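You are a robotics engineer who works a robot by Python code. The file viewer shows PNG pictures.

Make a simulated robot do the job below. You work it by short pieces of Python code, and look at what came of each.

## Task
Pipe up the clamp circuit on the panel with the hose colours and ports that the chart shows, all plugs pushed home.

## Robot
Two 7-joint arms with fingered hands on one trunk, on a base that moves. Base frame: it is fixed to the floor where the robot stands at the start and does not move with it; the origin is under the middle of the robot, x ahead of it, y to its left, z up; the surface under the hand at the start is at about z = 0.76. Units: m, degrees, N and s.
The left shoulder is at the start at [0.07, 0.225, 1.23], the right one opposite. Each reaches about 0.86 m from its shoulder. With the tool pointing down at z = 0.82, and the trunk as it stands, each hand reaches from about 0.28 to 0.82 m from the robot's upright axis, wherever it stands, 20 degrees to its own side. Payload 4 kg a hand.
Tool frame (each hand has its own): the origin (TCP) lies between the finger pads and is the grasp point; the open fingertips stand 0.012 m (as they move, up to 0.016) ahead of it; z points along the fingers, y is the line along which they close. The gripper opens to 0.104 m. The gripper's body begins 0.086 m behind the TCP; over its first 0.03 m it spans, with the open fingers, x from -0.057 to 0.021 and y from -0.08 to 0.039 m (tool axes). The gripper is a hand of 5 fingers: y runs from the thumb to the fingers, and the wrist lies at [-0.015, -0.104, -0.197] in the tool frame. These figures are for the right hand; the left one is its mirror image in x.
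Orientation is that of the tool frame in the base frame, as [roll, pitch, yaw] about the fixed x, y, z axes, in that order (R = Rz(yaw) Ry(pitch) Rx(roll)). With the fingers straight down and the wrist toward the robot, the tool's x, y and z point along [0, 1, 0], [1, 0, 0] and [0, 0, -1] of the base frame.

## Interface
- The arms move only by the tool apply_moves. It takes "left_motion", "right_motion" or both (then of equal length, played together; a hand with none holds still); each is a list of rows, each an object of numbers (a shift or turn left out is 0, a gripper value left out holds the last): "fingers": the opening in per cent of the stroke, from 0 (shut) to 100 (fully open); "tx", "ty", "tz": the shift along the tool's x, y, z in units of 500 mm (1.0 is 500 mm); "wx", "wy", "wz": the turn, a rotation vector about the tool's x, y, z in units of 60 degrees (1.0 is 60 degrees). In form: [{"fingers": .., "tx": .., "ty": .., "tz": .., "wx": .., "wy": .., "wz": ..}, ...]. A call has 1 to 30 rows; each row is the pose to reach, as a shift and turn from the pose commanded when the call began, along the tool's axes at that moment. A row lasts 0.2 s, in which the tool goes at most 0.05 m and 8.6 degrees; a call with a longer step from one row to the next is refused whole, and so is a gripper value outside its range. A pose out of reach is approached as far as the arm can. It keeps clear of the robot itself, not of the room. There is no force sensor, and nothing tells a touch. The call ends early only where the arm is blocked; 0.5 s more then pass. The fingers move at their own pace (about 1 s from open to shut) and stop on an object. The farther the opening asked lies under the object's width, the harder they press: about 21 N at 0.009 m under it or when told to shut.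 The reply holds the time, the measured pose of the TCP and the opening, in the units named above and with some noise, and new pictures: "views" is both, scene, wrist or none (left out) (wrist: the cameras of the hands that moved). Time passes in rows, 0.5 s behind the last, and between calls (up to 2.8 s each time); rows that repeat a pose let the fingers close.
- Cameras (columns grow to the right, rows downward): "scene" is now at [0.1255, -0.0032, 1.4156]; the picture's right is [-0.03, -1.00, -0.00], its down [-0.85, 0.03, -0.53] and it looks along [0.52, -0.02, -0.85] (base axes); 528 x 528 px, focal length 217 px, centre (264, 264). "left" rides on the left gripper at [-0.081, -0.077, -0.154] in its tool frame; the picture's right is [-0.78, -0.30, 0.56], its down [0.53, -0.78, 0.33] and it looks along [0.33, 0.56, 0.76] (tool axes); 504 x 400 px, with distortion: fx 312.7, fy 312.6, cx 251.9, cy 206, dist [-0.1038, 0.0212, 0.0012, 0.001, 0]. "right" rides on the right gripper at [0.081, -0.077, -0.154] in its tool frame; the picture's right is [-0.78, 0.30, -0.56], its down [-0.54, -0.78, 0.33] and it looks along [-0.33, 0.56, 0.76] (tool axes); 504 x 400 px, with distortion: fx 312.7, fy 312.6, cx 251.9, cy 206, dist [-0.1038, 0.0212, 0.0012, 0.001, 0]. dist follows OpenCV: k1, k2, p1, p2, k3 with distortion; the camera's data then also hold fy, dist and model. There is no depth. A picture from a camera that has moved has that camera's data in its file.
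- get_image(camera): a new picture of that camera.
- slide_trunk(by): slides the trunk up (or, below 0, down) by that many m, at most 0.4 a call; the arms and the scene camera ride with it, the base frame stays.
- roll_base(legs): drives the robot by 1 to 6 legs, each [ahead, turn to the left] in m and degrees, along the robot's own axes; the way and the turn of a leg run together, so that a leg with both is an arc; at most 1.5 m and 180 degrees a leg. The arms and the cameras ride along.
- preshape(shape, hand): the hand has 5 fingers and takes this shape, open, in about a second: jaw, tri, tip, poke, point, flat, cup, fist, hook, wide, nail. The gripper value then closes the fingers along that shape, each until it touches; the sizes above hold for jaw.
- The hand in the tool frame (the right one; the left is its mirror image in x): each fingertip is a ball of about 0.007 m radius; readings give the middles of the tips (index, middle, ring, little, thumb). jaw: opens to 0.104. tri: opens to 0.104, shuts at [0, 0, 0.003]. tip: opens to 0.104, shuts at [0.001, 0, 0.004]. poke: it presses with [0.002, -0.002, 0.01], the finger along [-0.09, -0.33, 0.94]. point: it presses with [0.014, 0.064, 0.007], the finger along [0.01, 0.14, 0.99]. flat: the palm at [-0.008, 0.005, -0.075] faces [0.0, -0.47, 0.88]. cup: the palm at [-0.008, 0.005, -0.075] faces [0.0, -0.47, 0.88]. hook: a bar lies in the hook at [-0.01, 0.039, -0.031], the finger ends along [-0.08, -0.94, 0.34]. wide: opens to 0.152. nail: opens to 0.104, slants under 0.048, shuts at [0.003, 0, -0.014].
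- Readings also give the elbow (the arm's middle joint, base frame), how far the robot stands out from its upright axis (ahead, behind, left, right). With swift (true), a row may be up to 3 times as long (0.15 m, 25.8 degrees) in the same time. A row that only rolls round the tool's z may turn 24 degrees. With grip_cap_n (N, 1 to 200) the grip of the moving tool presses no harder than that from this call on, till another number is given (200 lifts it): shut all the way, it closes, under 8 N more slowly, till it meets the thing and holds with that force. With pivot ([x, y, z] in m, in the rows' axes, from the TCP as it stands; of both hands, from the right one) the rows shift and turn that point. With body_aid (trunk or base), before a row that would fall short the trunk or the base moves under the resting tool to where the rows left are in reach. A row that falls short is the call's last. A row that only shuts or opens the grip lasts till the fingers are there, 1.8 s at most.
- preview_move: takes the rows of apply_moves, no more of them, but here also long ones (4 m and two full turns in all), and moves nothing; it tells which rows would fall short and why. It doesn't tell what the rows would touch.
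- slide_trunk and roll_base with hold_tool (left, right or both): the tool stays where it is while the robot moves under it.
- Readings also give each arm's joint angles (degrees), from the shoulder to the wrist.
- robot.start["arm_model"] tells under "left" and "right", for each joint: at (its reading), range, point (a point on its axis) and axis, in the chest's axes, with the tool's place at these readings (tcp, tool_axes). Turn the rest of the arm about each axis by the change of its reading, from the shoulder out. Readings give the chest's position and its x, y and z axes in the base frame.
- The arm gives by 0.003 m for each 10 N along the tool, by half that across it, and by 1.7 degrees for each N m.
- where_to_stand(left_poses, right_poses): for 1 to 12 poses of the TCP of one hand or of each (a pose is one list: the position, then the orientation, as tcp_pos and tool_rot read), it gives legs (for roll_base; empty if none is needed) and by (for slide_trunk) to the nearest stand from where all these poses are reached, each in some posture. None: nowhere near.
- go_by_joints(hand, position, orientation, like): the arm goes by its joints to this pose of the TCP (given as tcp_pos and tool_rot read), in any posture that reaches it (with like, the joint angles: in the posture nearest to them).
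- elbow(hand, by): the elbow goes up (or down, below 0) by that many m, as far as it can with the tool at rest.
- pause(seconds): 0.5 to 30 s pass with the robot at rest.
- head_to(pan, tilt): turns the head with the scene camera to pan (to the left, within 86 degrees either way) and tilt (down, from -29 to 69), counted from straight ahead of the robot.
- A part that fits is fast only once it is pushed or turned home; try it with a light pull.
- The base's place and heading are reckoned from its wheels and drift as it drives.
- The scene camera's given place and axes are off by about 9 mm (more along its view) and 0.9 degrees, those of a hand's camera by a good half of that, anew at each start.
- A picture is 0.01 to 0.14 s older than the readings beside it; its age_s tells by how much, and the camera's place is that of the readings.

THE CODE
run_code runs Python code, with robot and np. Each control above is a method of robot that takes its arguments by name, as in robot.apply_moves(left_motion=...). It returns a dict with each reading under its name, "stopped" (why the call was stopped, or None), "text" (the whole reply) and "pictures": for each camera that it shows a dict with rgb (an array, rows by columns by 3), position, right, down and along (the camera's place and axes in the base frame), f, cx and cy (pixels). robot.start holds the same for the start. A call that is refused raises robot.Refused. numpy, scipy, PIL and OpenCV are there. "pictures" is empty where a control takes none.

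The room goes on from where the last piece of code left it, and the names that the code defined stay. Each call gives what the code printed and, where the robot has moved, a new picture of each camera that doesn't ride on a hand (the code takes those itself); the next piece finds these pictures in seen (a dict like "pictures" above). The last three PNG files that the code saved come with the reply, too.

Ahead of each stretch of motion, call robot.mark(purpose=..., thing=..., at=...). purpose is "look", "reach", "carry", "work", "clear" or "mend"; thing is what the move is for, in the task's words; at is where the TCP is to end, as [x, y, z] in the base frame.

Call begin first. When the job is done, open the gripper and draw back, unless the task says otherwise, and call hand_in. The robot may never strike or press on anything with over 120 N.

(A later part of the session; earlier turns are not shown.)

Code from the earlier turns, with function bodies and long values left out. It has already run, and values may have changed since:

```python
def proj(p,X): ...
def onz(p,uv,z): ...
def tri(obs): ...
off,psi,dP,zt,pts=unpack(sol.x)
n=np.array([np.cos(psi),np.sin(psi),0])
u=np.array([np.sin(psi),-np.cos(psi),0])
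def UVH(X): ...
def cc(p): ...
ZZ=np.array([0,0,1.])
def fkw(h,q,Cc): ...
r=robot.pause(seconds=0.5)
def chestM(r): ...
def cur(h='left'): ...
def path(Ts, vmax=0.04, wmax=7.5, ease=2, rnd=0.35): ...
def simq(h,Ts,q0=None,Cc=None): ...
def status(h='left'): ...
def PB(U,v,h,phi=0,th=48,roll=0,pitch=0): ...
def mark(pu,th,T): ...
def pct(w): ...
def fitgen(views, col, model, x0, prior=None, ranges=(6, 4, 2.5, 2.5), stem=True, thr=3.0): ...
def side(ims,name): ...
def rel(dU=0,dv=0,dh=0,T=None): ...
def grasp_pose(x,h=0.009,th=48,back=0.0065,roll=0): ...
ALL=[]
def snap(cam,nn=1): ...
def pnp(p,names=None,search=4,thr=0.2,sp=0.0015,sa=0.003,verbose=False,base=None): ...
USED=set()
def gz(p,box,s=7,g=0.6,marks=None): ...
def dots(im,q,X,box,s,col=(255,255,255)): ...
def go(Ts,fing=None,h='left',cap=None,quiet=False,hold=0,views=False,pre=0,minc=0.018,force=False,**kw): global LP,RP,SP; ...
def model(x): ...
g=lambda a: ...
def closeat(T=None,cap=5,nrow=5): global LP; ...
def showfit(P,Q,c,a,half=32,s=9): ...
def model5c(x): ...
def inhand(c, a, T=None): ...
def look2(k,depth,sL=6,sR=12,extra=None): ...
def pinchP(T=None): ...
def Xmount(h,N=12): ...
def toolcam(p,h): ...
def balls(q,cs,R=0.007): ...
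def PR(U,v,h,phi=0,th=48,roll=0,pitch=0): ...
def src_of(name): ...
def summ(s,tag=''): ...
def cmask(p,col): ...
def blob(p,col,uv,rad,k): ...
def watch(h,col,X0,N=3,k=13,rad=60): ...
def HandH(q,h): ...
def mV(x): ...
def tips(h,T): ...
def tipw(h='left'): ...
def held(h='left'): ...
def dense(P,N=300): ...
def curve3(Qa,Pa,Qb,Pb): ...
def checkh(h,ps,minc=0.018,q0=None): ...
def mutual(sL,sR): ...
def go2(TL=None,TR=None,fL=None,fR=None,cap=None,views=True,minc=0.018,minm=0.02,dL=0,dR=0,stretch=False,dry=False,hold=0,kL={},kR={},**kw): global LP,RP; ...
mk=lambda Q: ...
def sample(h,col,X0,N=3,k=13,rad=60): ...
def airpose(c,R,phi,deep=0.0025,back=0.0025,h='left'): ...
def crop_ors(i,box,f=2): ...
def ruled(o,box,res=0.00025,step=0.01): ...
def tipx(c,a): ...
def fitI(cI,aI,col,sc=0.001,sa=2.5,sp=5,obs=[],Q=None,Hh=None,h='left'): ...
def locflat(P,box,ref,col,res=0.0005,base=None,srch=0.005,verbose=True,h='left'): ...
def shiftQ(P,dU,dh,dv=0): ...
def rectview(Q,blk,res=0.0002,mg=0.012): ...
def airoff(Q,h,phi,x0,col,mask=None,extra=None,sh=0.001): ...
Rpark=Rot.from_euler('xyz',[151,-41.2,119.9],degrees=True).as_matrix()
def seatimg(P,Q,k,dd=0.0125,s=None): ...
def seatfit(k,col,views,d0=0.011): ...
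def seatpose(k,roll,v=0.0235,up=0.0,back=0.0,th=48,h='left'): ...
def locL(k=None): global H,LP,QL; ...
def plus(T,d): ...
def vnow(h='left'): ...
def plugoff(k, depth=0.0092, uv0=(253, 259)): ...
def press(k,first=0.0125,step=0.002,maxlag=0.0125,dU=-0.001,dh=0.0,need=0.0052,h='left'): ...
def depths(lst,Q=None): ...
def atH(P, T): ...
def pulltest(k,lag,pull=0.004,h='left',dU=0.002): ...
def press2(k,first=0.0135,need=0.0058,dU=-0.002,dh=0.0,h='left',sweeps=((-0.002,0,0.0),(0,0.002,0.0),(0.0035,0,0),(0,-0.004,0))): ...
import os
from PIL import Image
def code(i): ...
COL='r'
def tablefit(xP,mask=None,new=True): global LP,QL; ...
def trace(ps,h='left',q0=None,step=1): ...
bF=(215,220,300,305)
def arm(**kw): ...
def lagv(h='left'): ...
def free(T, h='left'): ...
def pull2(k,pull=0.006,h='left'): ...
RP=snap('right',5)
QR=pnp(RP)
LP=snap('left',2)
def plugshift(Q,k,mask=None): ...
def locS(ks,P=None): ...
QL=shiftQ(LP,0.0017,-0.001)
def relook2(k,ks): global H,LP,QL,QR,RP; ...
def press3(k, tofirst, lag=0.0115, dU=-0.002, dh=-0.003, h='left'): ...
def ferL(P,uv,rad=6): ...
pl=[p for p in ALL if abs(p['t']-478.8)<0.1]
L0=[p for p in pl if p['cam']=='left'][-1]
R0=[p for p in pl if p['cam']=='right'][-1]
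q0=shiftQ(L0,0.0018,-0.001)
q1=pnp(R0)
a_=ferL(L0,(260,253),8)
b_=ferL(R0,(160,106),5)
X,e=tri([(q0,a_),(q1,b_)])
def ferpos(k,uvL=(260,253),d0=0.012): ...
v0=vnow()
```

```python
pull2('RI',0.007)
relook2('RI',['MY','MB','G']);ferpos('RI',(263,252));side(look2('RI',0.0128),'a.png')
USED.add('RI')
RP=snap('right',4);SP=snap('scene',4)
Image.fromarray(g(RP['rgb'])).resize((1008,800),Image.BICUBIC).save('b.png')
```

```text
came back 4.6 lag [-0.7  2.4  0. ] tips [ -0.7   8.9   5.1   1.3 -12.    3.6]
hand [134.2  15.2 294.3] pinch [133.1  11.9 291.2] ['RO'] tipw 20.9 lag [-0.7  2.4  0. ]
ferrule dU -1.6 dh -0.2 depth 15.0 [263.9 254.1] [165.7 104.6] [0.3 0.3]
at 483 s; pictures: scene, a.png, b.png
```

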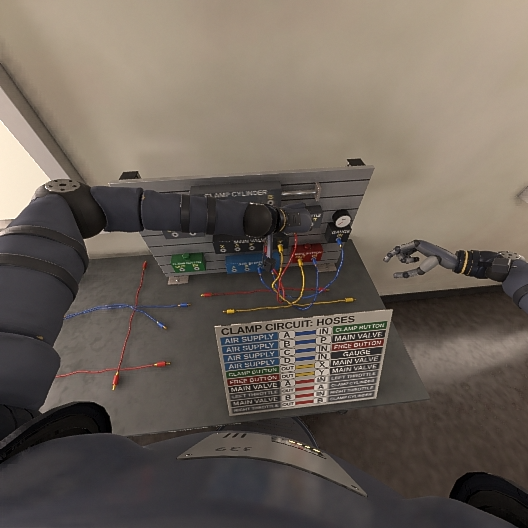

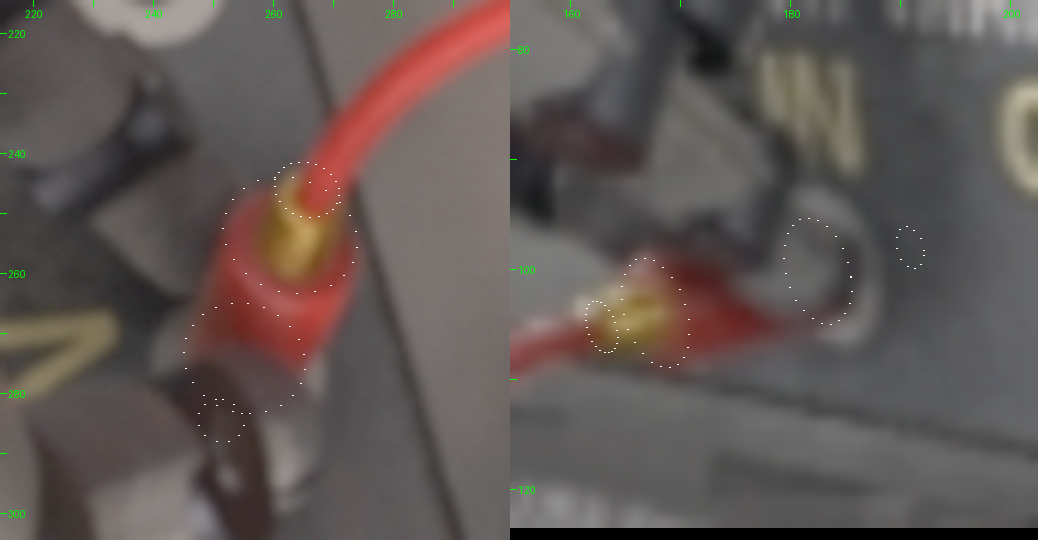

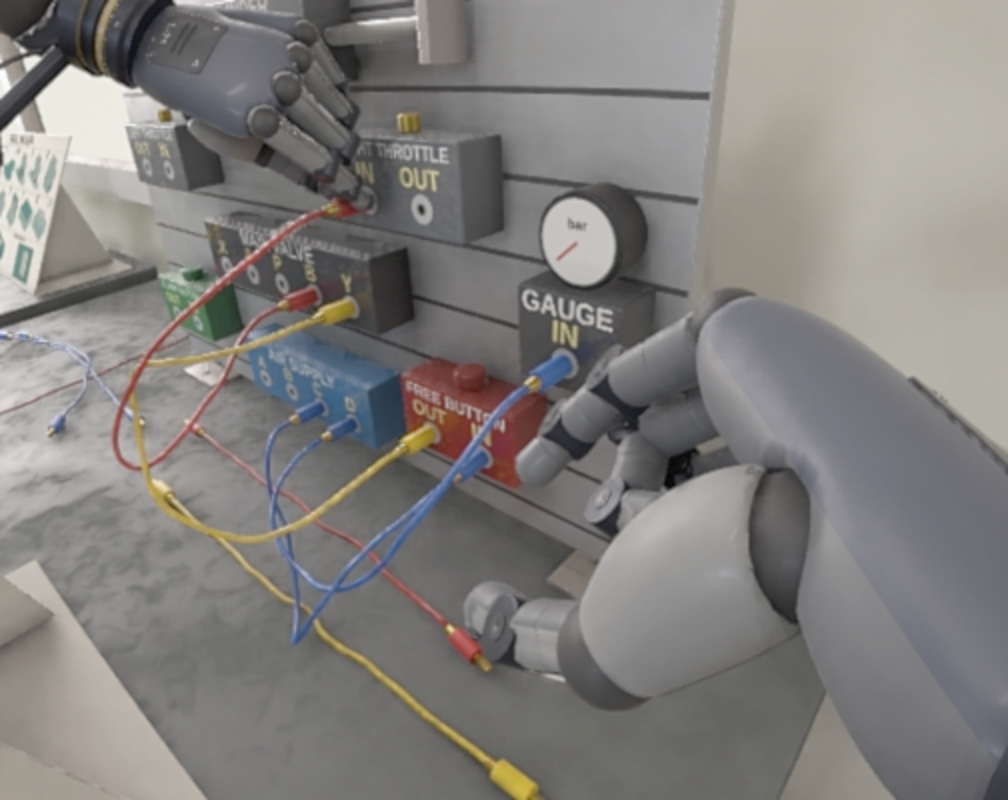

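```python
Cc=chestM(r)
for h in ('left','right'):
    f=fkw(h,r[h+'_joint angles'],Cc)[1];print(h,np.round(UVH(np.array(f))*1000).tolist());status(h)
print(np.round(np.array([Rpark.T@u,-Rpark.T@n,Rpark.T@ZZ]),2))
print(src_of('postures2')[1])
def vis(T,X,h='right'):
    q=atH(dict(RP if h=='right' else LP,cam=h),T);return proj(q,X).round()
for nm,T in dict(catch=PR(0.15,0.15,0.45,-90,-90),catch2=PR(0.15,0.15,0.45,-70,-80),hold=PR(0.40,0.16,0.42,-90,-80),hold2=PR(0.40,0.16,0.42,-70,-70),offer=PR(0.06,0.15,0.51,-90,-80),offer2=PR(0.06,0.15,0.51,-110,-70)).items():
    s=simq('right',path([cur('right'),T]));summ(s,nm);print('   RO px',vis(T,pts['RO']),'CB px',vis(T,pts['CB']))
```

```text
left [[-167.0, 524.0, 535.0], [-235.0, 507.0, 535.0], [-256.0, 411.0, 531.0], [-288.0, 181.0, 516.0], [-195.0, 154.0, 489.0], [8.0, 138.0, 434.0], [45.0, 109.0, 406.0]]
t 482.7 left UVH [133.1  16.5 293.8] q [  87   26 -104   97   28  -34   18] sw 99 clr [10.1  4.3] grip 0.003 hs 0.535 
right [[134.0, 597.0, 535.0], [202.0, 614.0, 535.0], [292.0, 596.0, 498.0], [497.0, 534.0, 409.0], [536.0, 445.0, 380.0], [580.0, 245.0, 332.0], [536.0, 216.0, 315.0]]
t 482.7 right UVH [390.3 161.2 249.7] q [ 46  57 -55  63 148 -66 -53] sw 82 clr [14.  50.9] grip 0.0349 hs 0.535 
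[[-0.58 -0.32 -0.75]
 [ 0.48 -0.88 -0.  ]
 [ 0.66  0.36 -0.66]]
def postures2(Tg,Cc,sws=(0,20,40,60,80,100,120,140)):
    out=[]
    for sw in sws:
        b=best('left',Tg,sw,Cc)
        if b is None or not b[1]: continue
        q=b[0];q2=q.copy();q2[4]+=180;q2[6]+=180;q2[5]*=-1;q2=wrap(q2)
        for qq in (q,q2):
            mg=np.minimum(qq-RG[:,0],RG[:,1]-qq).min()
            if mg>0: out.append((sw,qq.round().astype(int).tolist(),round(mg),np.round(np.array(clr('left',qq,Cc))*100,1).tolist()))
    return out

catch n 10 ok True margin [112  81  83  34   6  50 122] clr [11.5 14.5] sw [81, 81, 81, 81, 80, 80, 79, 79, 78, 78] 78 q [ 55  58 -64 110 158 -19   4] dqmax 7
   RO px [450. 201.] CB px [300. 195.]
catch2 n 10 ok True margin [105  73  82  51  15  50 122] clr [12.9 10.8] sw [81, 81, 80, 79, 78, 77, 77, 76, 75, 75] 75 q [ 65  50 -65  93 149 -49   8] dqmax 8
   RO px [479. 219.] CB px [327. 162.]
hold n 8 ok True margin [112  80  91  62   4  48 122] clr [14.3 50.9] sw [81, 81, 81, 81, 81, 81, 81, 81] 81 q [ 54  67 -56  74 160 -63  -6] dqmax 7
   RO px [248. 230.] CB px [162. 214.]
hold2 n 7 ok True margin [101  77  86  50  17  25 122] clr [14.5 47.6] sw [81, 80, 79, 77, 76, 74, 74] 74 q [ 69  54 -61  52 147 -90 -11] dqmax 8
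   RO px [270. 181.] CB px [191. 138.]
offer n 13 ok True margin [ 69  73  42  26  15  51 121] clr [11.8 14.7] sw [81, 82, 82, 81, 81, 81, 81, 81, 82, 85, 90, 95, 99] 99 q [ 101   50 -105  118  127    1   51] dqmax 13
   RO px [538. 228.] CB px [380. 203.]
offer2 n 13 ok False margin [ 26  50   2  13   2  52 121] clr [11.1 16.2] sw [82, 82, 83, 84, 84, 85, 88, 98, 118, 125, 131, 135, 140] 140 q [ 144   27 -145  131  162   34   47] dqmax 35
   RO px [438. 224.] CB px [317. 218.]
at 483 s; pictures: none, as the robot has not moved
```

```python
xP=np.array([-0.186,0.0456,76.]);Tg=grasp_pose(xP,h=0.0055,back=0.0052);Th=rel(-0.002,0.008,0.042,Tg)
way=[rel(-0.004,0.014,0.03),PB(-0.05,0.06,0.32,2,48,4),PB(-0.2,0.08,0.27,25),PB(-0.235,0.075,0.14,55),Th]
s=simq('left',path([cur()]+way+[Tg]));summ(s,'to r1');q0=s[-1][0]
lift=[rel(-0.008,0.008,0.03,Tg),PB(-0.28,0.075,0.12,62,48,0,8),PB(-0.33,0.08,0.26,30,48,0,28),PB(-0.32,0.085,0.41,0,48,0,52),PB(-0.26,0.09,0.53,-15,48,0,68)]
trav=[PB(-0.12,0.11,0.64,-22,48,0,78),PB(0.03,0.14,0.745,-25,48,0,82)]
psL=path([Tg]+lift+trav,vmax=0.035,wmax=8,ease=4);s=trace(psL,q0=q0,step=2);sL1=s
Rc=PR(0.06,0.145,0.44,-75,-60)
sR=simq('right',path([cur('right'),Rc]));summ(sR,'R catch');print(mutual([s[-1]],[sR[-1]]))
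Lin=PB(0.11,0.14,0.745,-25,48,0,82)
dn=[PB(0.125,0.125,0.66,-22,48,0,68),PB(0.14,0.09,0.52,-14,48,3,40),PB(0.165,0.062,0.38,-6,48,6,12),PB(0.185,0.052,0.292,-3,48,8,-4)]
Rw=[PR(0.2,0.15,0.43,-75,-60),PR(0.31,0.155,0.405,-75,-60),PR(0.355,0.155,0.375,-75,-60)]
def both(TL,TR,qL=None,qR=None,dL=0,dR=0,**kw):
    P={'left':[TL[0]]*dL+path(TL,**kw),'right':[TR[0]]*dR+path(TR,**kw)};N=max(len(p) for p in P.values())
    for h in P: P[h]=P[h]+[P[h][-1]]*(N-len(P[h]))
    a=simq('left',P['left'],qL);b=simq('right',P['right'],qR);summ(a,'L');summ(b,'R');m=mutual(a,b);print('mutual',np.round(m*100).astype(int))
    print('chord',[int(100*np.linalg.norm(x[:3,3]-y[:3,3])) for x,y in zip(P['left'],P['right'])]);return a,b
a,b=both([Lin]+dn,[Rc]+Rw,s[-1][0],sR[-1][0],vmax=0.035,wmax=7)
print(vis(Rw[-1],pts['RO']))
```

```text
to r1 n 19 ok True margin [ 79  50  37  10 134  27 104] clr [3.4 5. ] sw [99, 99, 98, 98, 99, 102, 103, 99, 93, 93] 93 q [  51   27 -104   76    4  -84   68] dqmax 11
0 [-183   49   12] True [  51   28 -104   78    4  -85   68] [6.3 6.6] 93
2 [-199   56   42] True [  54   33 -105   87    3  -88   66] [5.8 7.6] 94
4 [-243   67   86] True [  58   44 -109  101   -2  -89   63] [4.8 9.5] 101
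6 [-286   75  139] True [  63   57 -115  114  -13  -86   57] [ 7.6 11.8] 109
8 [-308   78  199] True [  68   70 -122  123  -29  -78   49] [12.2 13.9] 116
10 [-326   80  259] True [  74   86 -125  129  -46  -61   45] [18.4 15.4] 119
12 [-326   82  321] True [  77   98 -122  130  -67  -46   52] [21.3 16.3] 117
14 [-321   84  384] True [  80  106 -117  128  -97  -36   74] [24.  16.3] 112
16 [-300   87  450] True [  79  108 -108  126 -118  -38   93] [26.4 15.8] 107
18 [-268   89  511] True [  81  106 -101  126 -125  -40  101] [28.5 15. ] 102
20 [-220   96  561] True [  85  102  -98  130 -121  -36   98] [27.4 14.3] 96
22 [-166  103  604] True [  90   94  -96  134 -109  -31   86] [25.9 13.5] 92
24 [-111  112  646] True [ 94  85 -92 135 -91 -27  68] [ 25.9 100. ] 89
26 [-55 123 686] True [ 98  74 -89 136 -64 -27  44] [ 26.9 100. ] 88
28 [ -4 133 721] True [105  63 -90 134 -46 -30  28] [ 29.1 100. ] 90
30 [ 24 139 741] True [109  56 -91 132 -39 -33  24] [ 30.8 100. ] 92
R catch n 12 ok True margin [ 87  68  65  38  17  51 121] clr [11.6 11.7] sw [81, 82, 82, 81, 81, 80, 80, 81, 81, 82, 83, 84] 84 q [ 83  45 -82 106 116 -32  38] dqmax 10
[0.1439]
L n 16 ok True margin [ 59  41  41  17 132  62 144] clr [7.5 7.9] sw [99, 101, 103, 103, 103, 102, 101, 100] 100 q [  88   18 -106   97   22  -39   28] dqmax 4
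R n 16 ok True margin [ 88  69  66  38  21  45 137] clr [17.9 11.8] sw [83, 81, 80, 80, 80, 81, 81, 81] 81 q [ 66  60 -66  72 143 -70 -11] dqmax 6
mutual [ 8  9 10 12 14 15 15 16 17 18 17 16 15 14 13 13]
chord [29, 27, 24, 21, 20, 19, 19, 20, 21, 22, 21, 21, 20, 20, 21, 21]
[244. 162.]
at 483 s; pictures: none, as the robot has not moved
```

```python
mark('reach','red hose for RIGHT THROTTLE OUT and CLAMP CYLINDER B',Tg)
go([free(T) for T in way],fing=pct(0.023),pre=2,views=True,cap=5)
x1,i1=tablefit(np.array([-0.185,0.0456,88.]))
RP=snap('right',5);QR=pnp(RP);i2=seatimg(RP,QR,'RI',0.0128);depths([('RI','r'),('MB','r')])
side([i1,i2],'a.png');Image.fromarray(g(LP['rgb'])).resize((1008,800),Image.BICUBIC).save('b.png')
```

```text
t 488.0 left UVH [-181.9   53.    48.8] q [  55   32 -104   87    6  -90   66] sw 93 clr [5.3 7.1] grip 0.0262 hs 0.532 
   err [0.3 0.5 1.4] tips [ -0.2  19.    4.5   0.2 -18.9   2.6]
fit [-0.1884  0.0416 88.7428] sd [0.0002 0.0001 0.8421] rms 0.26 inhand [  4.2  10.6 -41.5]
RI depth 12.8 +- 0.5 [1.2 0.6] rms 0.16
MB depth 13.1 +- 0.4 [ 0.6 -1.2] rms 0.27
at 488 s; pictures: scene, a.png, b.png
```

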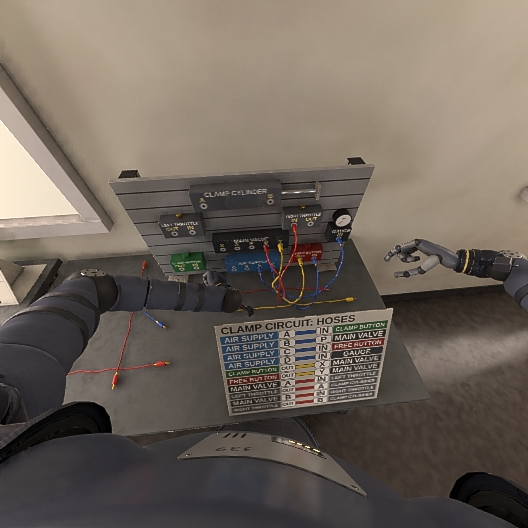

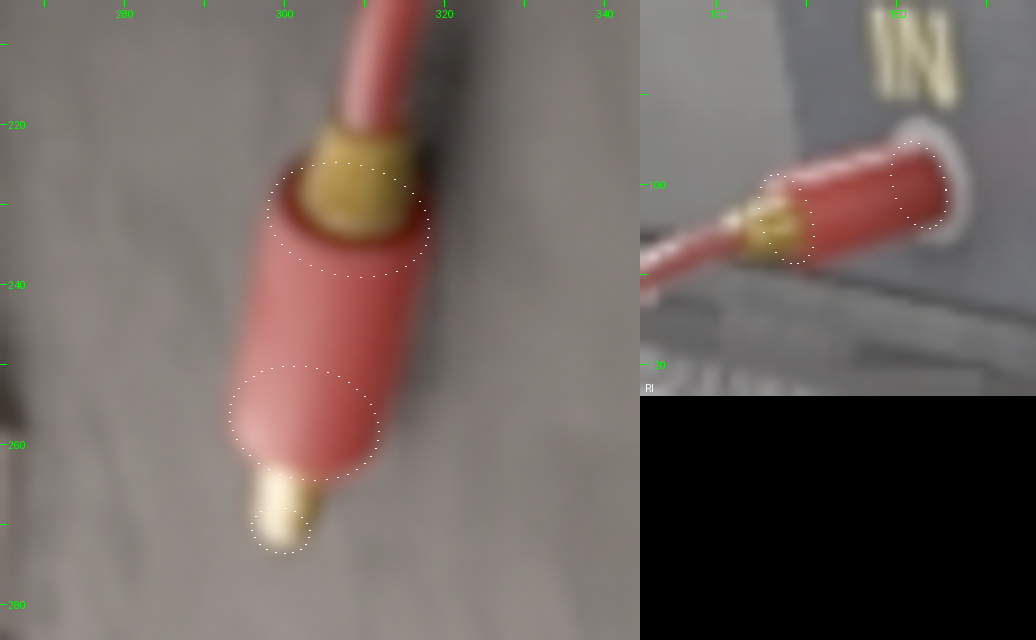

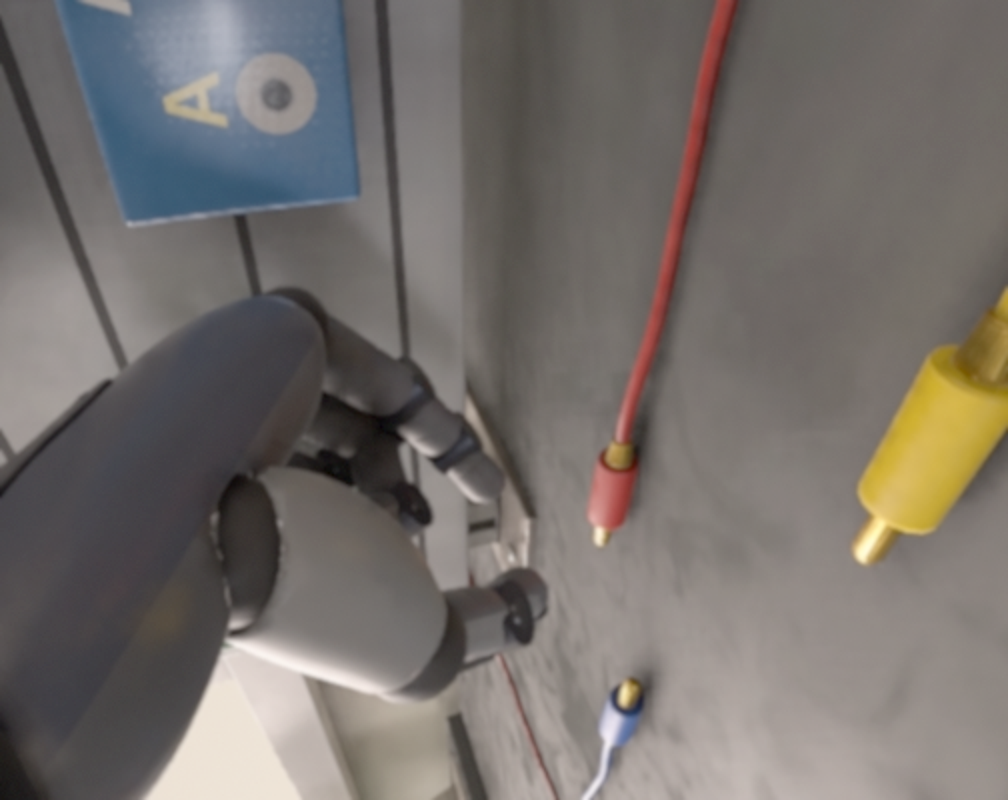

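```python
xg=np.array([x1[0],x1[1],79.]);Tg=grasp_pose(xg,h=0.006,back=0.0065)
go([free(rel(0,0.003,0.02,Tg)),free(Tg)],views=True,vmax=0.015,minc=0.012)
LP=snap('left',2);QL=cc(LP);c,a,d=model(x1);print(inhand(c,a),ferL(LP,(255,259),8),np.round(lagv()*1000,1))
showfit(LP,QL,c,a,half=40,s=8).save('a.png')
lift=[rel(-0.008,0.008,0.03),PB(-0.28,0.075,0.12,62,48,0,8),PB(-0.33,0.08,0.26,30,48,0,28),PB(-0.32,0.085,0.41,0,48,0,52),PB(-0.26,0.09,0.53,-15,48,0,66),PB(-0.13,0.11,0.64,-22,48,0,74),PB(0.01,0.138,0.735,-25,48,0,76)]
Rgo=[PR(0.30,0.165,0.35,-75,-55),Rc]
_=go2(lift,Rgo,dry=True,vmax=0.038,wmax=8.3,ease=4,dR=8)
```

```text
t 489.4 left UVH [-181.    41.1    7.6] q [  51   26 -103   74    6  -85   68] sw 92 clr [6.6 5.6] grip 0.0258 hs 0.532 
   err [ 1.4 -0.5 -1.5] tips [ -0.2  19.    4.5   1.4 -19.1   2.4]
[ 4.5 -1.1 -0.8] [255.4419 258.1619] [-0.8  1.7 -1.7]
L n 30 ok True margin [57 39 23  7 38 25 68] clr [4.9 5.7] sw [92, 101, 116, 115, 105, 93, 86, 91] 92 q [113  60 -92 134 -29 -29  22] dqmax 19
R n 30 ok True margin [ 90  67  69  38  17  49 119] clr [13.6 11.8] sw [81, 81, 81, 82, 80, 80, 81, 81] 81 q [ 80  44 -78 106 113 -34  40] dqmax 12
mutual 0.162 at 29/30 end 0.162
at 489 s; pictures: scene, a.png
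```

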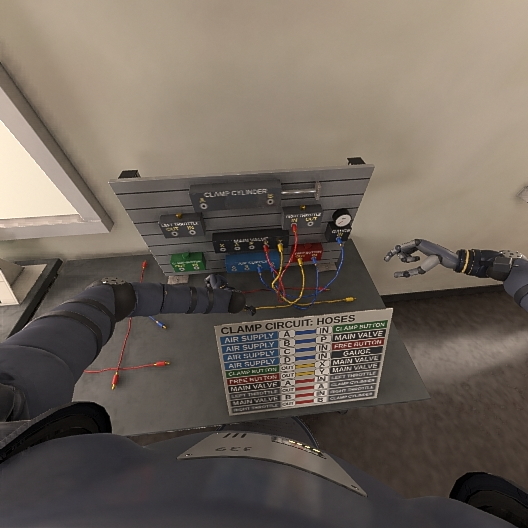

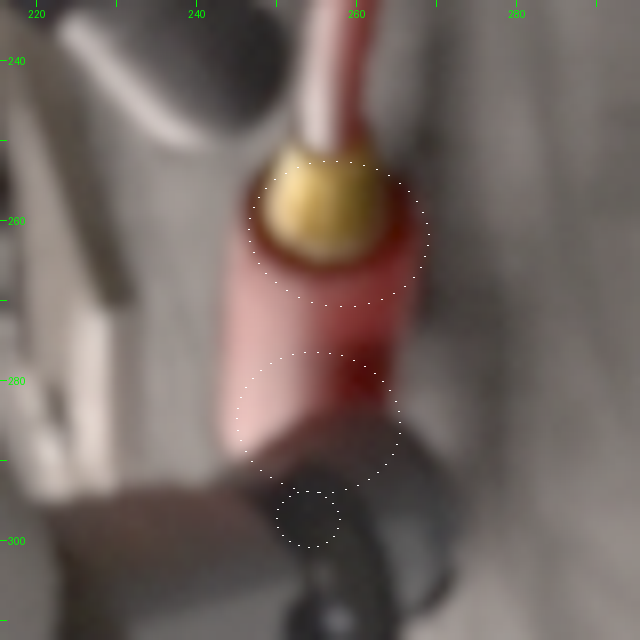

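```python
lift=lift[:5]+[PB(-0.11,0.11,0.655,-22,48,0,74),PB(0.10,0.138,0.765,-25,48,0,76)]
Rc=PR(0.06,0.145,0.465,-75,-60);Rw0=plus(Rc,-Rc[:3,2]*[1,1,0]/np.linalg.norm(Rc[:2,2])*0.11)
Rgo=[PR(0.32,0.16,0.35,-75,-55),Rw0]
_=go2(lift,Rgo,dry=True,vmax=0.04,wmax=8.3,ease=5,dR=12)
closeat(rel(0,0,0.0010),cap=5,nrow=4);t_grip=r['time'];print(tipw(),np.round(lagv()*1000,1));i0=gz(LP,bF,s=4);os.remove('t.png')
if held():
    mark('carry','red hose to RIGHT THROTTLE OUT and CLAMP CYLINDER B',lift[-1])
    go2([free(T) for T in lift],Rgo,fR=[pct(0.035),pct(0.035),pct(0.1),pct(0.1)],vmax=0.04,wmax=8.3,ease=5,dR=12)
    print(r['time']-t_grip)
    Q=cc(RP);Xf=pinchP();line=np.array([Xf-ZZ*d for d in np.arange(0.05,0.46,0.01)])
    im=dots(Image.fromarray(g(RP['rgb'])).resize((1008,800),Image.BICUBIC),Q,line,(0,0),2,(0,255,0))
    side([im,i0,gz(LP,bF,s=4)],'a.png');os.remove('t.png')
```

```text
L n 32 ok True margin [52 39 23  8 39 25 68] clr [5.  5.7] sw [92, 99, 116, 116, 105, 92, 87, 97] 100 q [118  41 -93 124 -20 -38  16] dqmax 19
R n 32 ok True margin [ 92  72  78  52  17  49 119] clr [14.  10.2] sw [81, 81, 81, 81, 81, 77, 76, 76] 76 q [ 78  49 -69  92 128 -50  21] dqmax 11
mutual 0.181 at 31/32 end 0.181
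t 490.7 left UVH [-180.8   41.5    7.7] q [  51   26 -103   74    6  -85   68] sw 92 clr [6.6 5.6] grip 0.0167 hs 0.532 
tips [ -0.5  12.7   3.3   1.  -12.5   2.3]
25.2 [-1.   1.3 -0.8]
t 498.2 left UVH [ 96.6 136.6 766.9] q [118  42 -93 124 -19 -38  16] sw 100 clr [ 33. 100.] grip 0.0 hs 0.533 
   err [-4.4 -0.   1.2] tipw 10.2
t 498.2 right UVH [166.  117.9 465. ] q [ 76  49 -67  93 126 -51  22] sw 75 clr [ 24.1 100. ] grip 0.0947 hs 0.533 
   err [-0.3  1.4  0. ] tipw 113.4
7.5
at 498 s; pictures: scene, a.png
```

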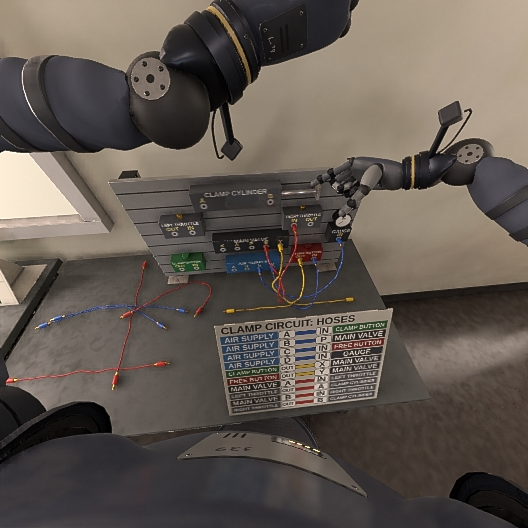

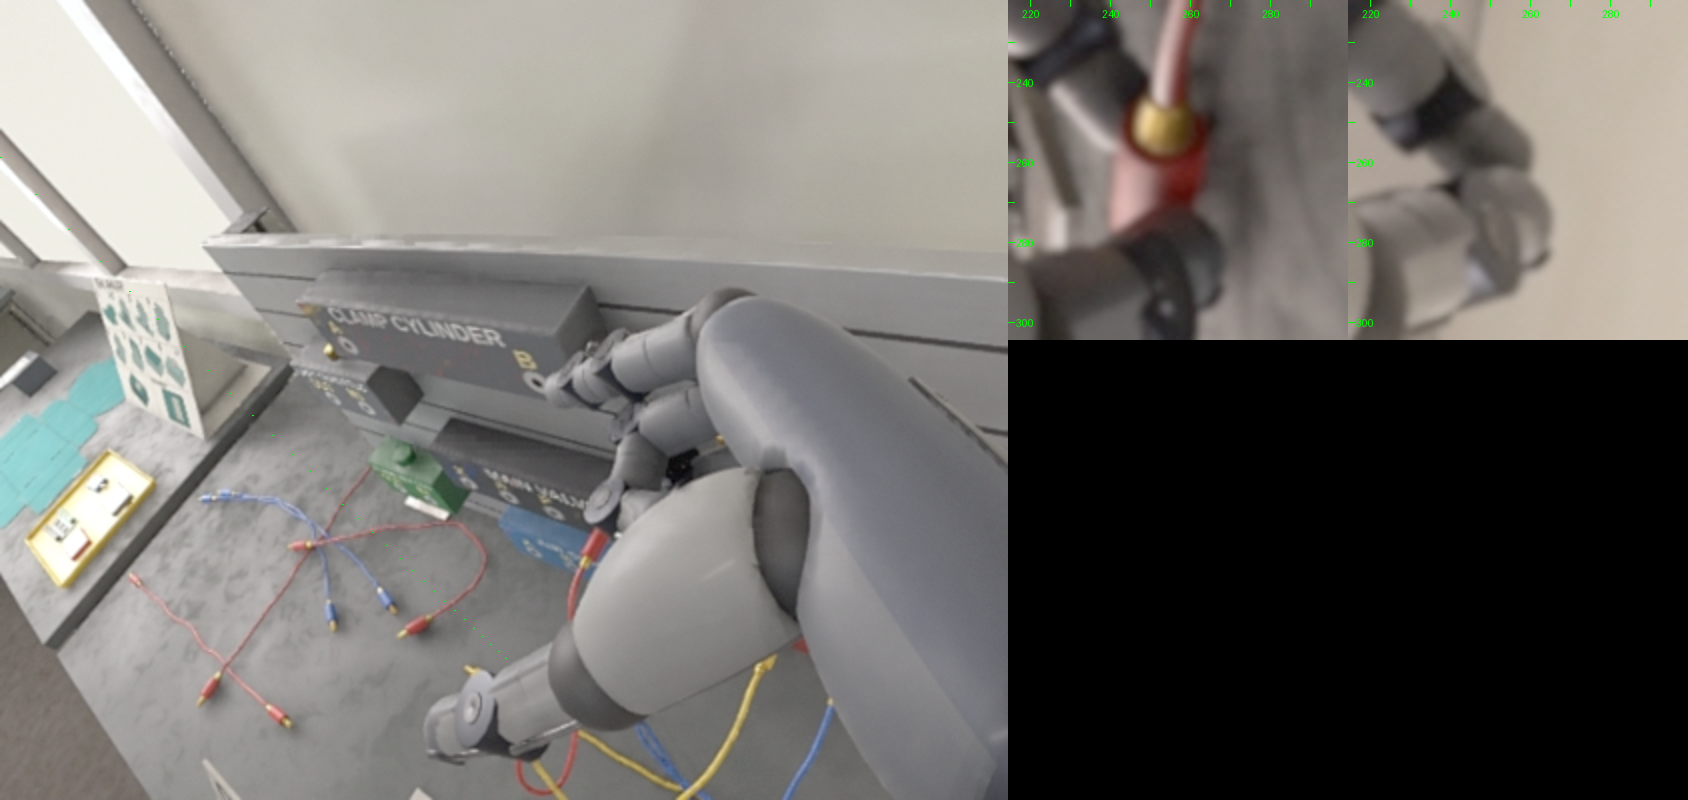

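```python
SP=snap('scene',8);QS=cc(SP);RP=snap('right',5);QR=pnp(RP,verbose=True)
gz(SP,(0,250,250,400),s=7).save('a.png')
gz(RP,(50,220,260,380),s=7).save('b.png');os.remove('t.png')
```

```text
pnp right ['CA', 'LO', 'LI', 'MX', 'MA', 'MP'] shift mm [-0.1  0.3 -0. ] deg [-0.15  0.01  0.03] rms 0.05
at 498 s; pictures: a.png, b.png
```

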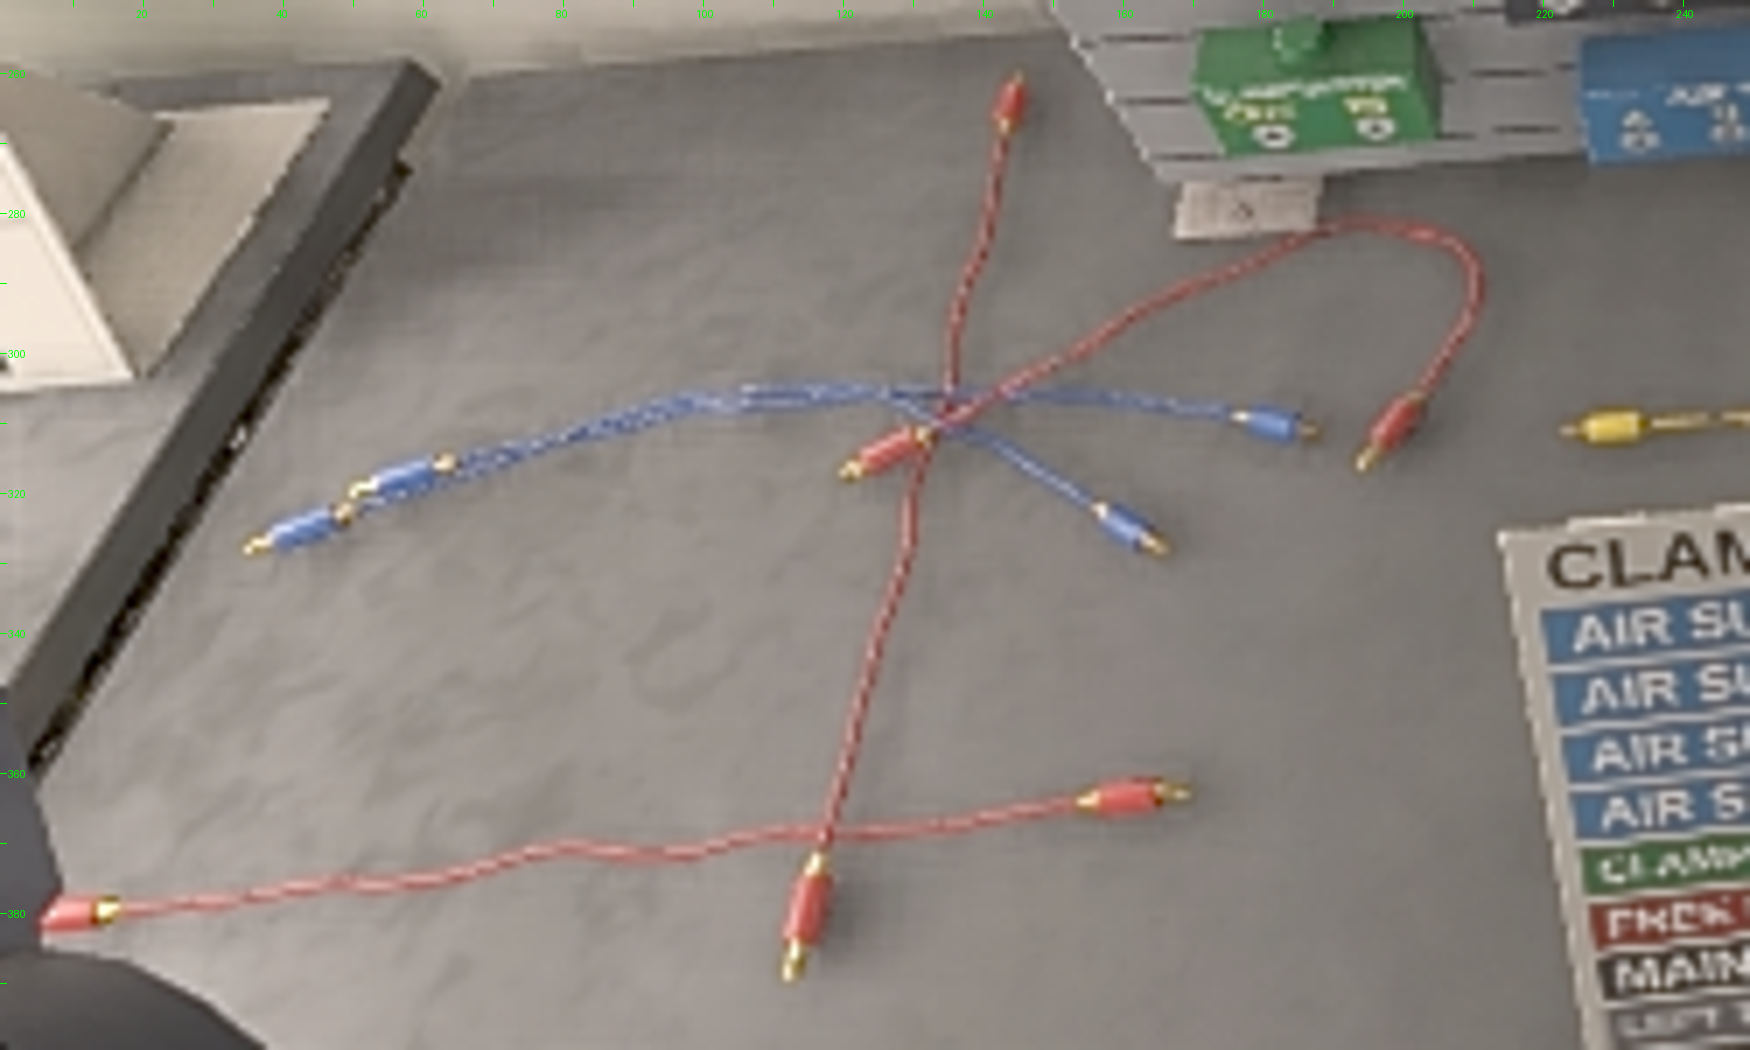

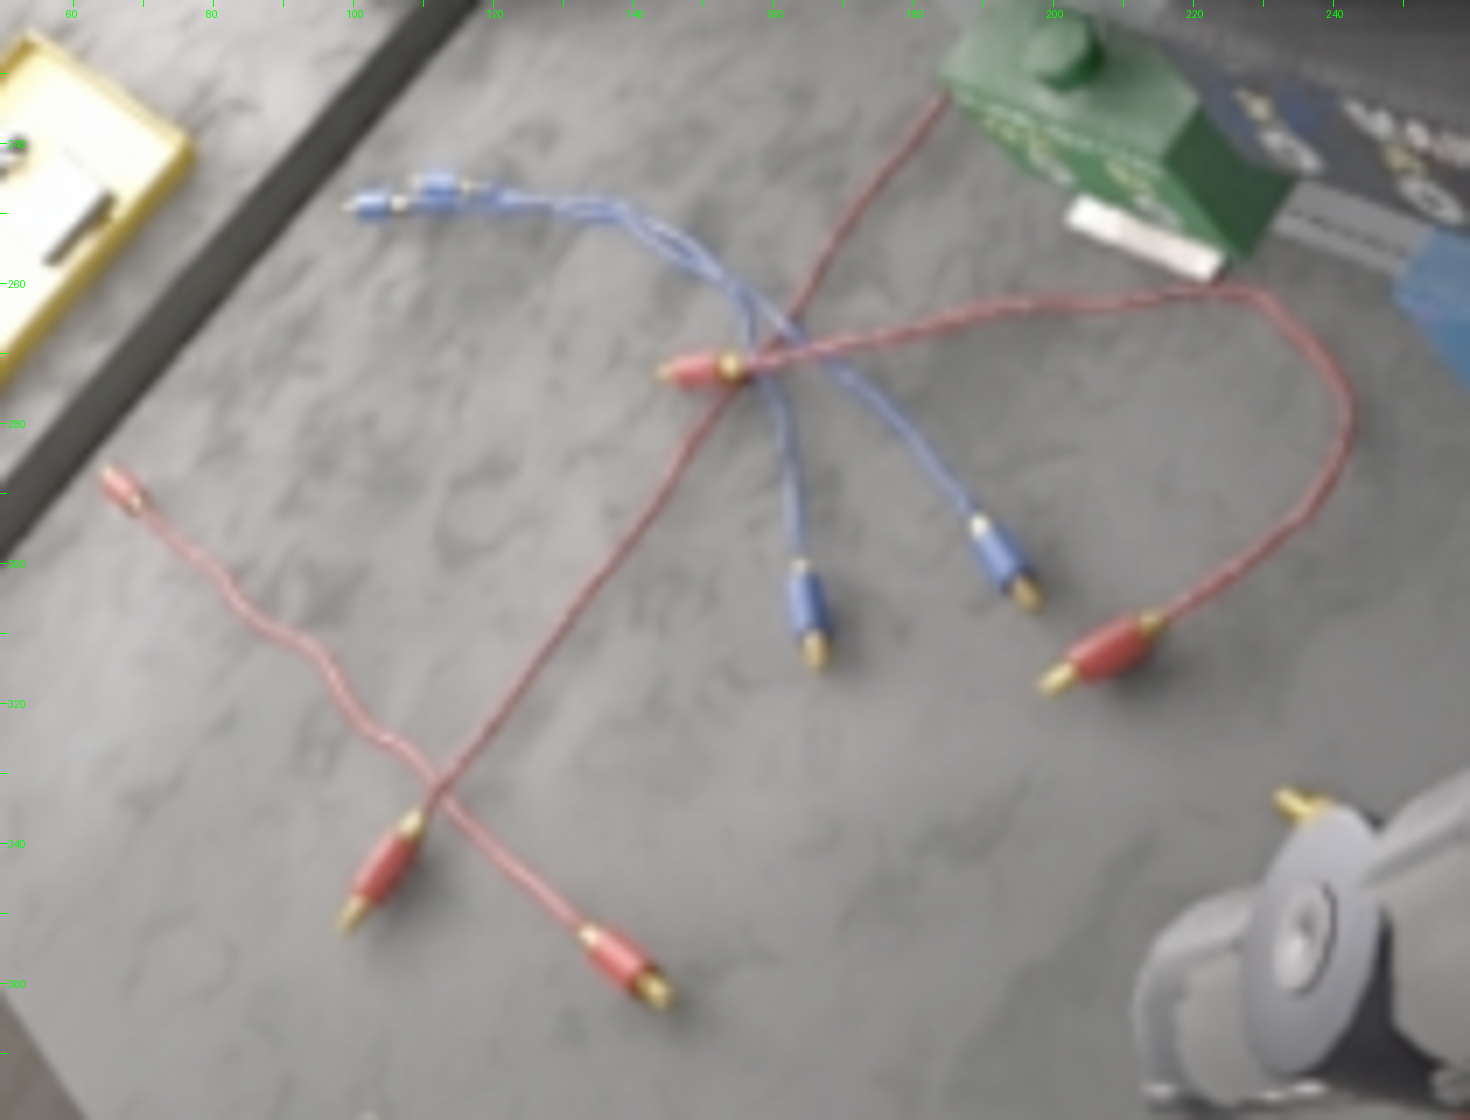

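```python
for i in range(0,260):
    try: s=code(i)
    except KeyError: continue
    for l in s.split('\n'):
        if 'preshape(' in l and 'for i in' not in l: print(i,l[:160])
fA,e=tri([(QS,(131,311)),(QR,(153.7,272))]);tA,e2=tri([(QS,(120,316.7)),(QR,(143.8,272.5))]);print(np.round(UVH(fA)*1000,1),np.round(UVH(tA)*1000,1),np.round(e,4),np.round(e2,4))
fB,e=tri([(QS,(201.5,306)),(QR,(213.8,308.3))]);tB,e2=tri([(QS,(193.8,316)),(QR,(199,317.3))]);print(np.round(UVH(fB)*1000,1),np.round(UVH(tB)*1000,1),np.round(e,4),np.round(e2,4))
for uv in [(134,305),(131,315),(129.5,322),(128,306),(140,314)]: print(uv,np.round(UVH(onz(QS,uv,zt+0.003))*1000))
```

```text
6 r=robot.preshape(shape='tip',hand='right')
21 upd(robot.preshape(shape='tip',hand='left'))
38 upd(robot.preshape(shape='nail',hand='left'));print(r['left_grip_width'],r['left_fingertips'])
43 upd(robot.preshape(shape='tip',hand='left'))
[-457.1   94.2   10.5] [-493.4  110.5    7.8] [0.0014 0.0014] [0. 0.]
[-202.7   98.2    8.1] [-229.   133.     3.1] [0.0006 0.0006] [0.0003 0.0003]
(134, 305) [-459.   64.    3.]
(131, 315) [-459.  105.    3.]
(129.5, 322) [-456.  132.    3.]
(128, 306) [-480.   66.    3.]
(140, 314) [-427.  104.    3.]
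at 498 s; pictures: none, as the robot has not moved
```

```python
xP=np.array([-0.4725,0.101,114.]);Tg=grasp_pose(xP,h=0.007,back=0.0055);Th=rel(0,0,0.045,Tg)
way=[PB(-0.10,0.09,0.62,-20,48,0,50),PB(-0.28,0.06,0.43,-5,48,0,20),PB(-0.42,0.06,0.25,40,48,0,0),PB(-0.47,0.09,0.12,92,48,0,0),Th]
s=trace(path([cur()]+way+[Tg],vmax=0.046,wmax=8.3),step=2);q0=s[-1][0]
lift=[rel(0,0,0.03,Tg),PB(-0.48,0.09,0.12,85,48,0,10),PB(-0.47,0.07,0.26,52,48,0,35),PB(-0.42,0.055,0.40,20,48,0,55),PB(-0.32,0.06,0.525,-8,48,0,66),PB(-0.13,0.10,0.655,-22,48,0,72),PB(0.10,0.138,0.765,-25,48,0,76)]
s=trace(path([Tg]+lift,vmax=0.035,wmax=7.5,ease=5),q0=q0,step=2)
```

```text
0 [ 85 134 758] True [118  44 -94 126 -18 -37  16] [ 32.9 100. ] 100
2 [ 26 120 714] True [119  57 -97 132 -13 -31  16] [ 29.8 100. ] 96
4 [-45 103 661] True [ 122   72 -104  136   -7  -19   13] [ 27.5 100. ] 91
6 [-114   88  604] True [ 143   85 -129  136   22   -8  -14] [ 27.1 100. ] 87
8 [-176   77  540] True [ 154  100 -141  135   83  -18  -77] [27.2 19.9] 76
10 [-237   67  475] True [ 150  110 -137  131   93  -31  -89] [28.6 20.9] 70
12 [-297   60  408] True [ 144  115 -136  127   87  -35  -85] [28.4 11.9] 69
14 [-344   60  348] True [ 141  120 -140  127   65  -35  -63] [27.2 11.9] 71
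16 [-390   60  288] False [ 143  122 -145  124   45  -38  -42] [26.3 23.3] 70
18 [-425   64  235] False [ 120  103 -145  120    8  -37   17] [23.4 22. ] 98
20 [-442   73  194] True [ 104   87 -145  118   -4  -55   52] [20.  15.1] 116
22 [-457   82  153] True [  95   74 -145  111    4  -69   71] [19.1 13.9] 126
24 [-468   91  110] True [  85   63 -141  101   17  -77   83] [20.9  8.4] 132
26 [-468   98   52] True [  74   51 -135   85   33  -78   91] [21.5  6.8] 134
28 [-467   99    7] True [  67   45 -134   74   36  -74   94] [22.   6.5] 137
0 [-468   99   13] True [  67   46 -134   75   36  -75   93] [22.   6.5] 137
2 [-469   98   41] True [  72   50 -135   82   33  -78   92] [21.6  6.8] 136
4 [-473   95   76] True [  78   54 -141   92   23  -80   89] [20.5  8. ] 137
6 [-479   90  118] True [  84   61 -145  102    8  -81   81] [20.5 13.6] 137
8 [-477   83  167] True [  86   69 -145  110   -9  -84   70] [20.9 15.8] 133
10 [-473   76  217] True [  90   79 -145  115  -26  -81   58] [22.6 17.5] 129
12 [-466   69  269] True [  95   91 -145  119  -43  -70   48] [25.4 23.9] 123
14 [-447   63  324] True [  97  102 -139  121  -61  -54   47] [ 28.6 100. ] 114
16 [-427   57  379] True [  97  109 -131  121  -82  -40   58] [ 31.1 100. ] 107
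18 [-391   56  436] True [  95  111 -121  121 -105  -35   80] [ 31.6 100. ] 103
20 [-348   59  490] True [  91  110 -111  120 -122  -36   99] [32.2 13.1] 100
22 [-300   65  538] True [  90  107 -103  122 -129  -35  109] [ 32.8 100. ] 96
24 [-244   76  577] True [  94  103 -100  128 -125  -29  106] [30.3 13.6] 92
26 [-187   88  616] True [  99   97  -98  132 -114  -23   99] [28.7 13.6] 88
28 [-130  100  653] True [104  89 -96 134 -94 -19  81] [ 28.2 100. ] 86
30 [-70 110 684] True [108  77 -95 135 -57 -20  46] [ 28. 100.] 88
32 [ -8 120 713] True [115  64 -99 134 -36 -28  29] [ 29.2 100. ] 93
34 [ 49 130 740] True [ 120   51 -100  130  -28  -35   24] [ 31.3 100. ] 99
36 [ 85 135 758] True [122  44 -99 126 -24 -38  23] [ 32.8 100. ] 103
38 [100 138 765] True [123  41 -99 124 -22 -39  22] [ 33.1 100. ] 105
at 498 s; pictures: none, as the robot has not moved
```

```python
for way in ([PB(-0.11,0.11,0.655,-18,48,0,70),PB(-0.26,0.085,0.53,-8,48,0,62),PB(-0.36,0.07,0.40,12,48,0,48),PB(-0.43,0.07,0.25,50,48,0,25),PB(-0.47,0.09,0.12,92,48,0,5),Th],
            [PB(-0.11,0.09,0.60,-12,48,0,60),PB(-0.25,0.07,0.46,0,48,0,50),PB(-0.36,0.07,0.32,28,48,0,34),PB(-0.44,0.08,0.18,72,48,0,14),Th]):
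    s=trace(path([cur()]+way+[Tg],vmax=0.046,wmax=8.3),step=2);print()
```

```text
0 [ 84 135 760] True [118  44 -94 126 -19 -38  16] [ 32.9 100. ] 99
2 [ 19 127 725] True [114  57 -95 133 -24 -34  17] [ 29.8 100. ] 94
4 [-59 117 683] True [107  74 -93 138 -35 -24  25] [ 27.2 100. ] 88
6 [-133  106  635] True [ 96  90 -90 139 -65 -18  52] [ 26.3 100. ] 87
8 [-201   95  579] True [ 92 101 -96 137 -98 -21  81] [26.5 16.7] 91
10 [-266   84  519] True [  86  108 -101  132 -111  -27   90] [28.  17.8] 97
12 [-321   76  450] True [  85  110 -110  130 -100  -29   78] [27.7 15.4] 103
14 [-368   70  382] True [  87  108 -120  128  -78  -34   59] [27.1 15.3] 108
16 [-394   70  326] True [  86  102 -126  128  -55  -48   46] [25.4 14.8] 113
18 [-420   70  272] True [  85   93 -130  125  -38  -62   44] [22.9 13.6] 117
20 [-438   74  223] True [  83   83 -132  120  -23  -74   52] [20.5 12.2] 121
22 [-452   81  177] True [  79   74 -131  114   -8  -82   63] [19.2 10.8] 123
24 [-465   88  132] True [  75   68 -127  105    7  -83   72] [19.7  9.2] 123
26 [-469   95   84] True [  69   60 -123   93   21  -83   81] [20.4  7.5] 124
28 [-468   99   22] True [  61   51 -120   77   29  -79   87] [22.1  6.5] 126

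0 [ 85 134 758] True [118  44 -94 126 -19 -38  16] [ 32.7 100. ] 100
2 [ 27 121 711] True [116  55 -97 134 -19 -37  15] [ 28.8 100. ] 96
4 [-43 105 654] True [ 112   70 -100  139  -22  -32   16] [ 24.9 100. ] 92
6 [-112   90  596] True [ 106   84 -103  141  -31  -25   20] [23.  17.5] 90
8 [-177   80  533] True [ 100   95 -107  140  -50  -21   35] [22.2 18.6] 92
10 [-240   72  468] True [  98  102 -116  137  -69  -22   50] [23.1 14.8] 96
12 [-299   70  398] True [  93  104 -122  135  -61  -32   43] [22.9 15.1] 103
14 [-352   70  329] True [  89   99 -128  132  -49  -46   39] [22.5 14.9] 110
16 [-385   73  276] True [  87   90 -133  128  -38  -64   43] [20.3 14.1] 116
18 [-412   77  228] True [  85   81 -134  123  -23  -77   52] [18.4 12.7] 120
20 [-438   80  180] True [  81   73 -132  115   -7  -83   62] [18.  10.8] 122
22 [-450   87  132] True [  75   65 -128  105    7  -86   73] [17.9  9.2] 123
24 [-460   94   84] True [  69   58 -123   93   20  -85   82] [19.5  7.6] 123
26 [-467   99   22] True [  61   51 -120   77   29  -80   87] [22.1  6.5] 126
at 498 s; pictures: none, as the robot has not moved
```

```python
way=[PB(-0.11,0.105,0.645,-18,48,0,68),PB(-0.26,0.08,0.50,-5,48,0,58),PB(-0.36,0.07,0.37,16,48,0,44),PB(-0.435,0.075,0.22,58,48,0,20),PB(-0.47,0.092,0.11,95,48,0,4),Th]
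mark('mend','fallen red hose, take its plug again',Tg)
go([free(T) for T in way],fing=pct(0.022),views=True,vmax=0.046,wmax=8.3)
LP=snap('left',3);QL=cc(LP);RP=snap('right',4);QR=pnp(RP)
o=fitgen([(QL,None,None)],COL,model5c,np.r_[xP,0.0075,-6],prior=lambda x:np.r_[(x[3]-0.0072)/0.001,(x[4]+6)/3],stem=False,ranges=(8,5,3,2.5,2.5));x5=o[0];print(x5,o[1],o[2])
c,a,d=model5c(x5);print(inhand(c,a))
side([showfit(LP,QL,c,a,half=50,s=7),showfit(RP,QR,c,a,half=25,s=12)],'a.png')
```

```text
t 504.4 left UVH [-463.1   96.4   51.4] q [  60   55 -112   83   26  -84   82] sw 119 clr [21.6  6.2] grip 0.0219 hs 0.533 
   err [ 2.8 -3.4 -0.3] tips [ -0.3  17.9   3.3   0.1 -18.4   2.9]
[ -0.5295   0.1062 108.1205  -0.0183  -8.4781] [0.003  0.0003 1.5701 0.0014 1.602 ] 0.4448884182354945
[ 64.   11.9 -67.6]
at 504 s; pictures: scene, a.png
```

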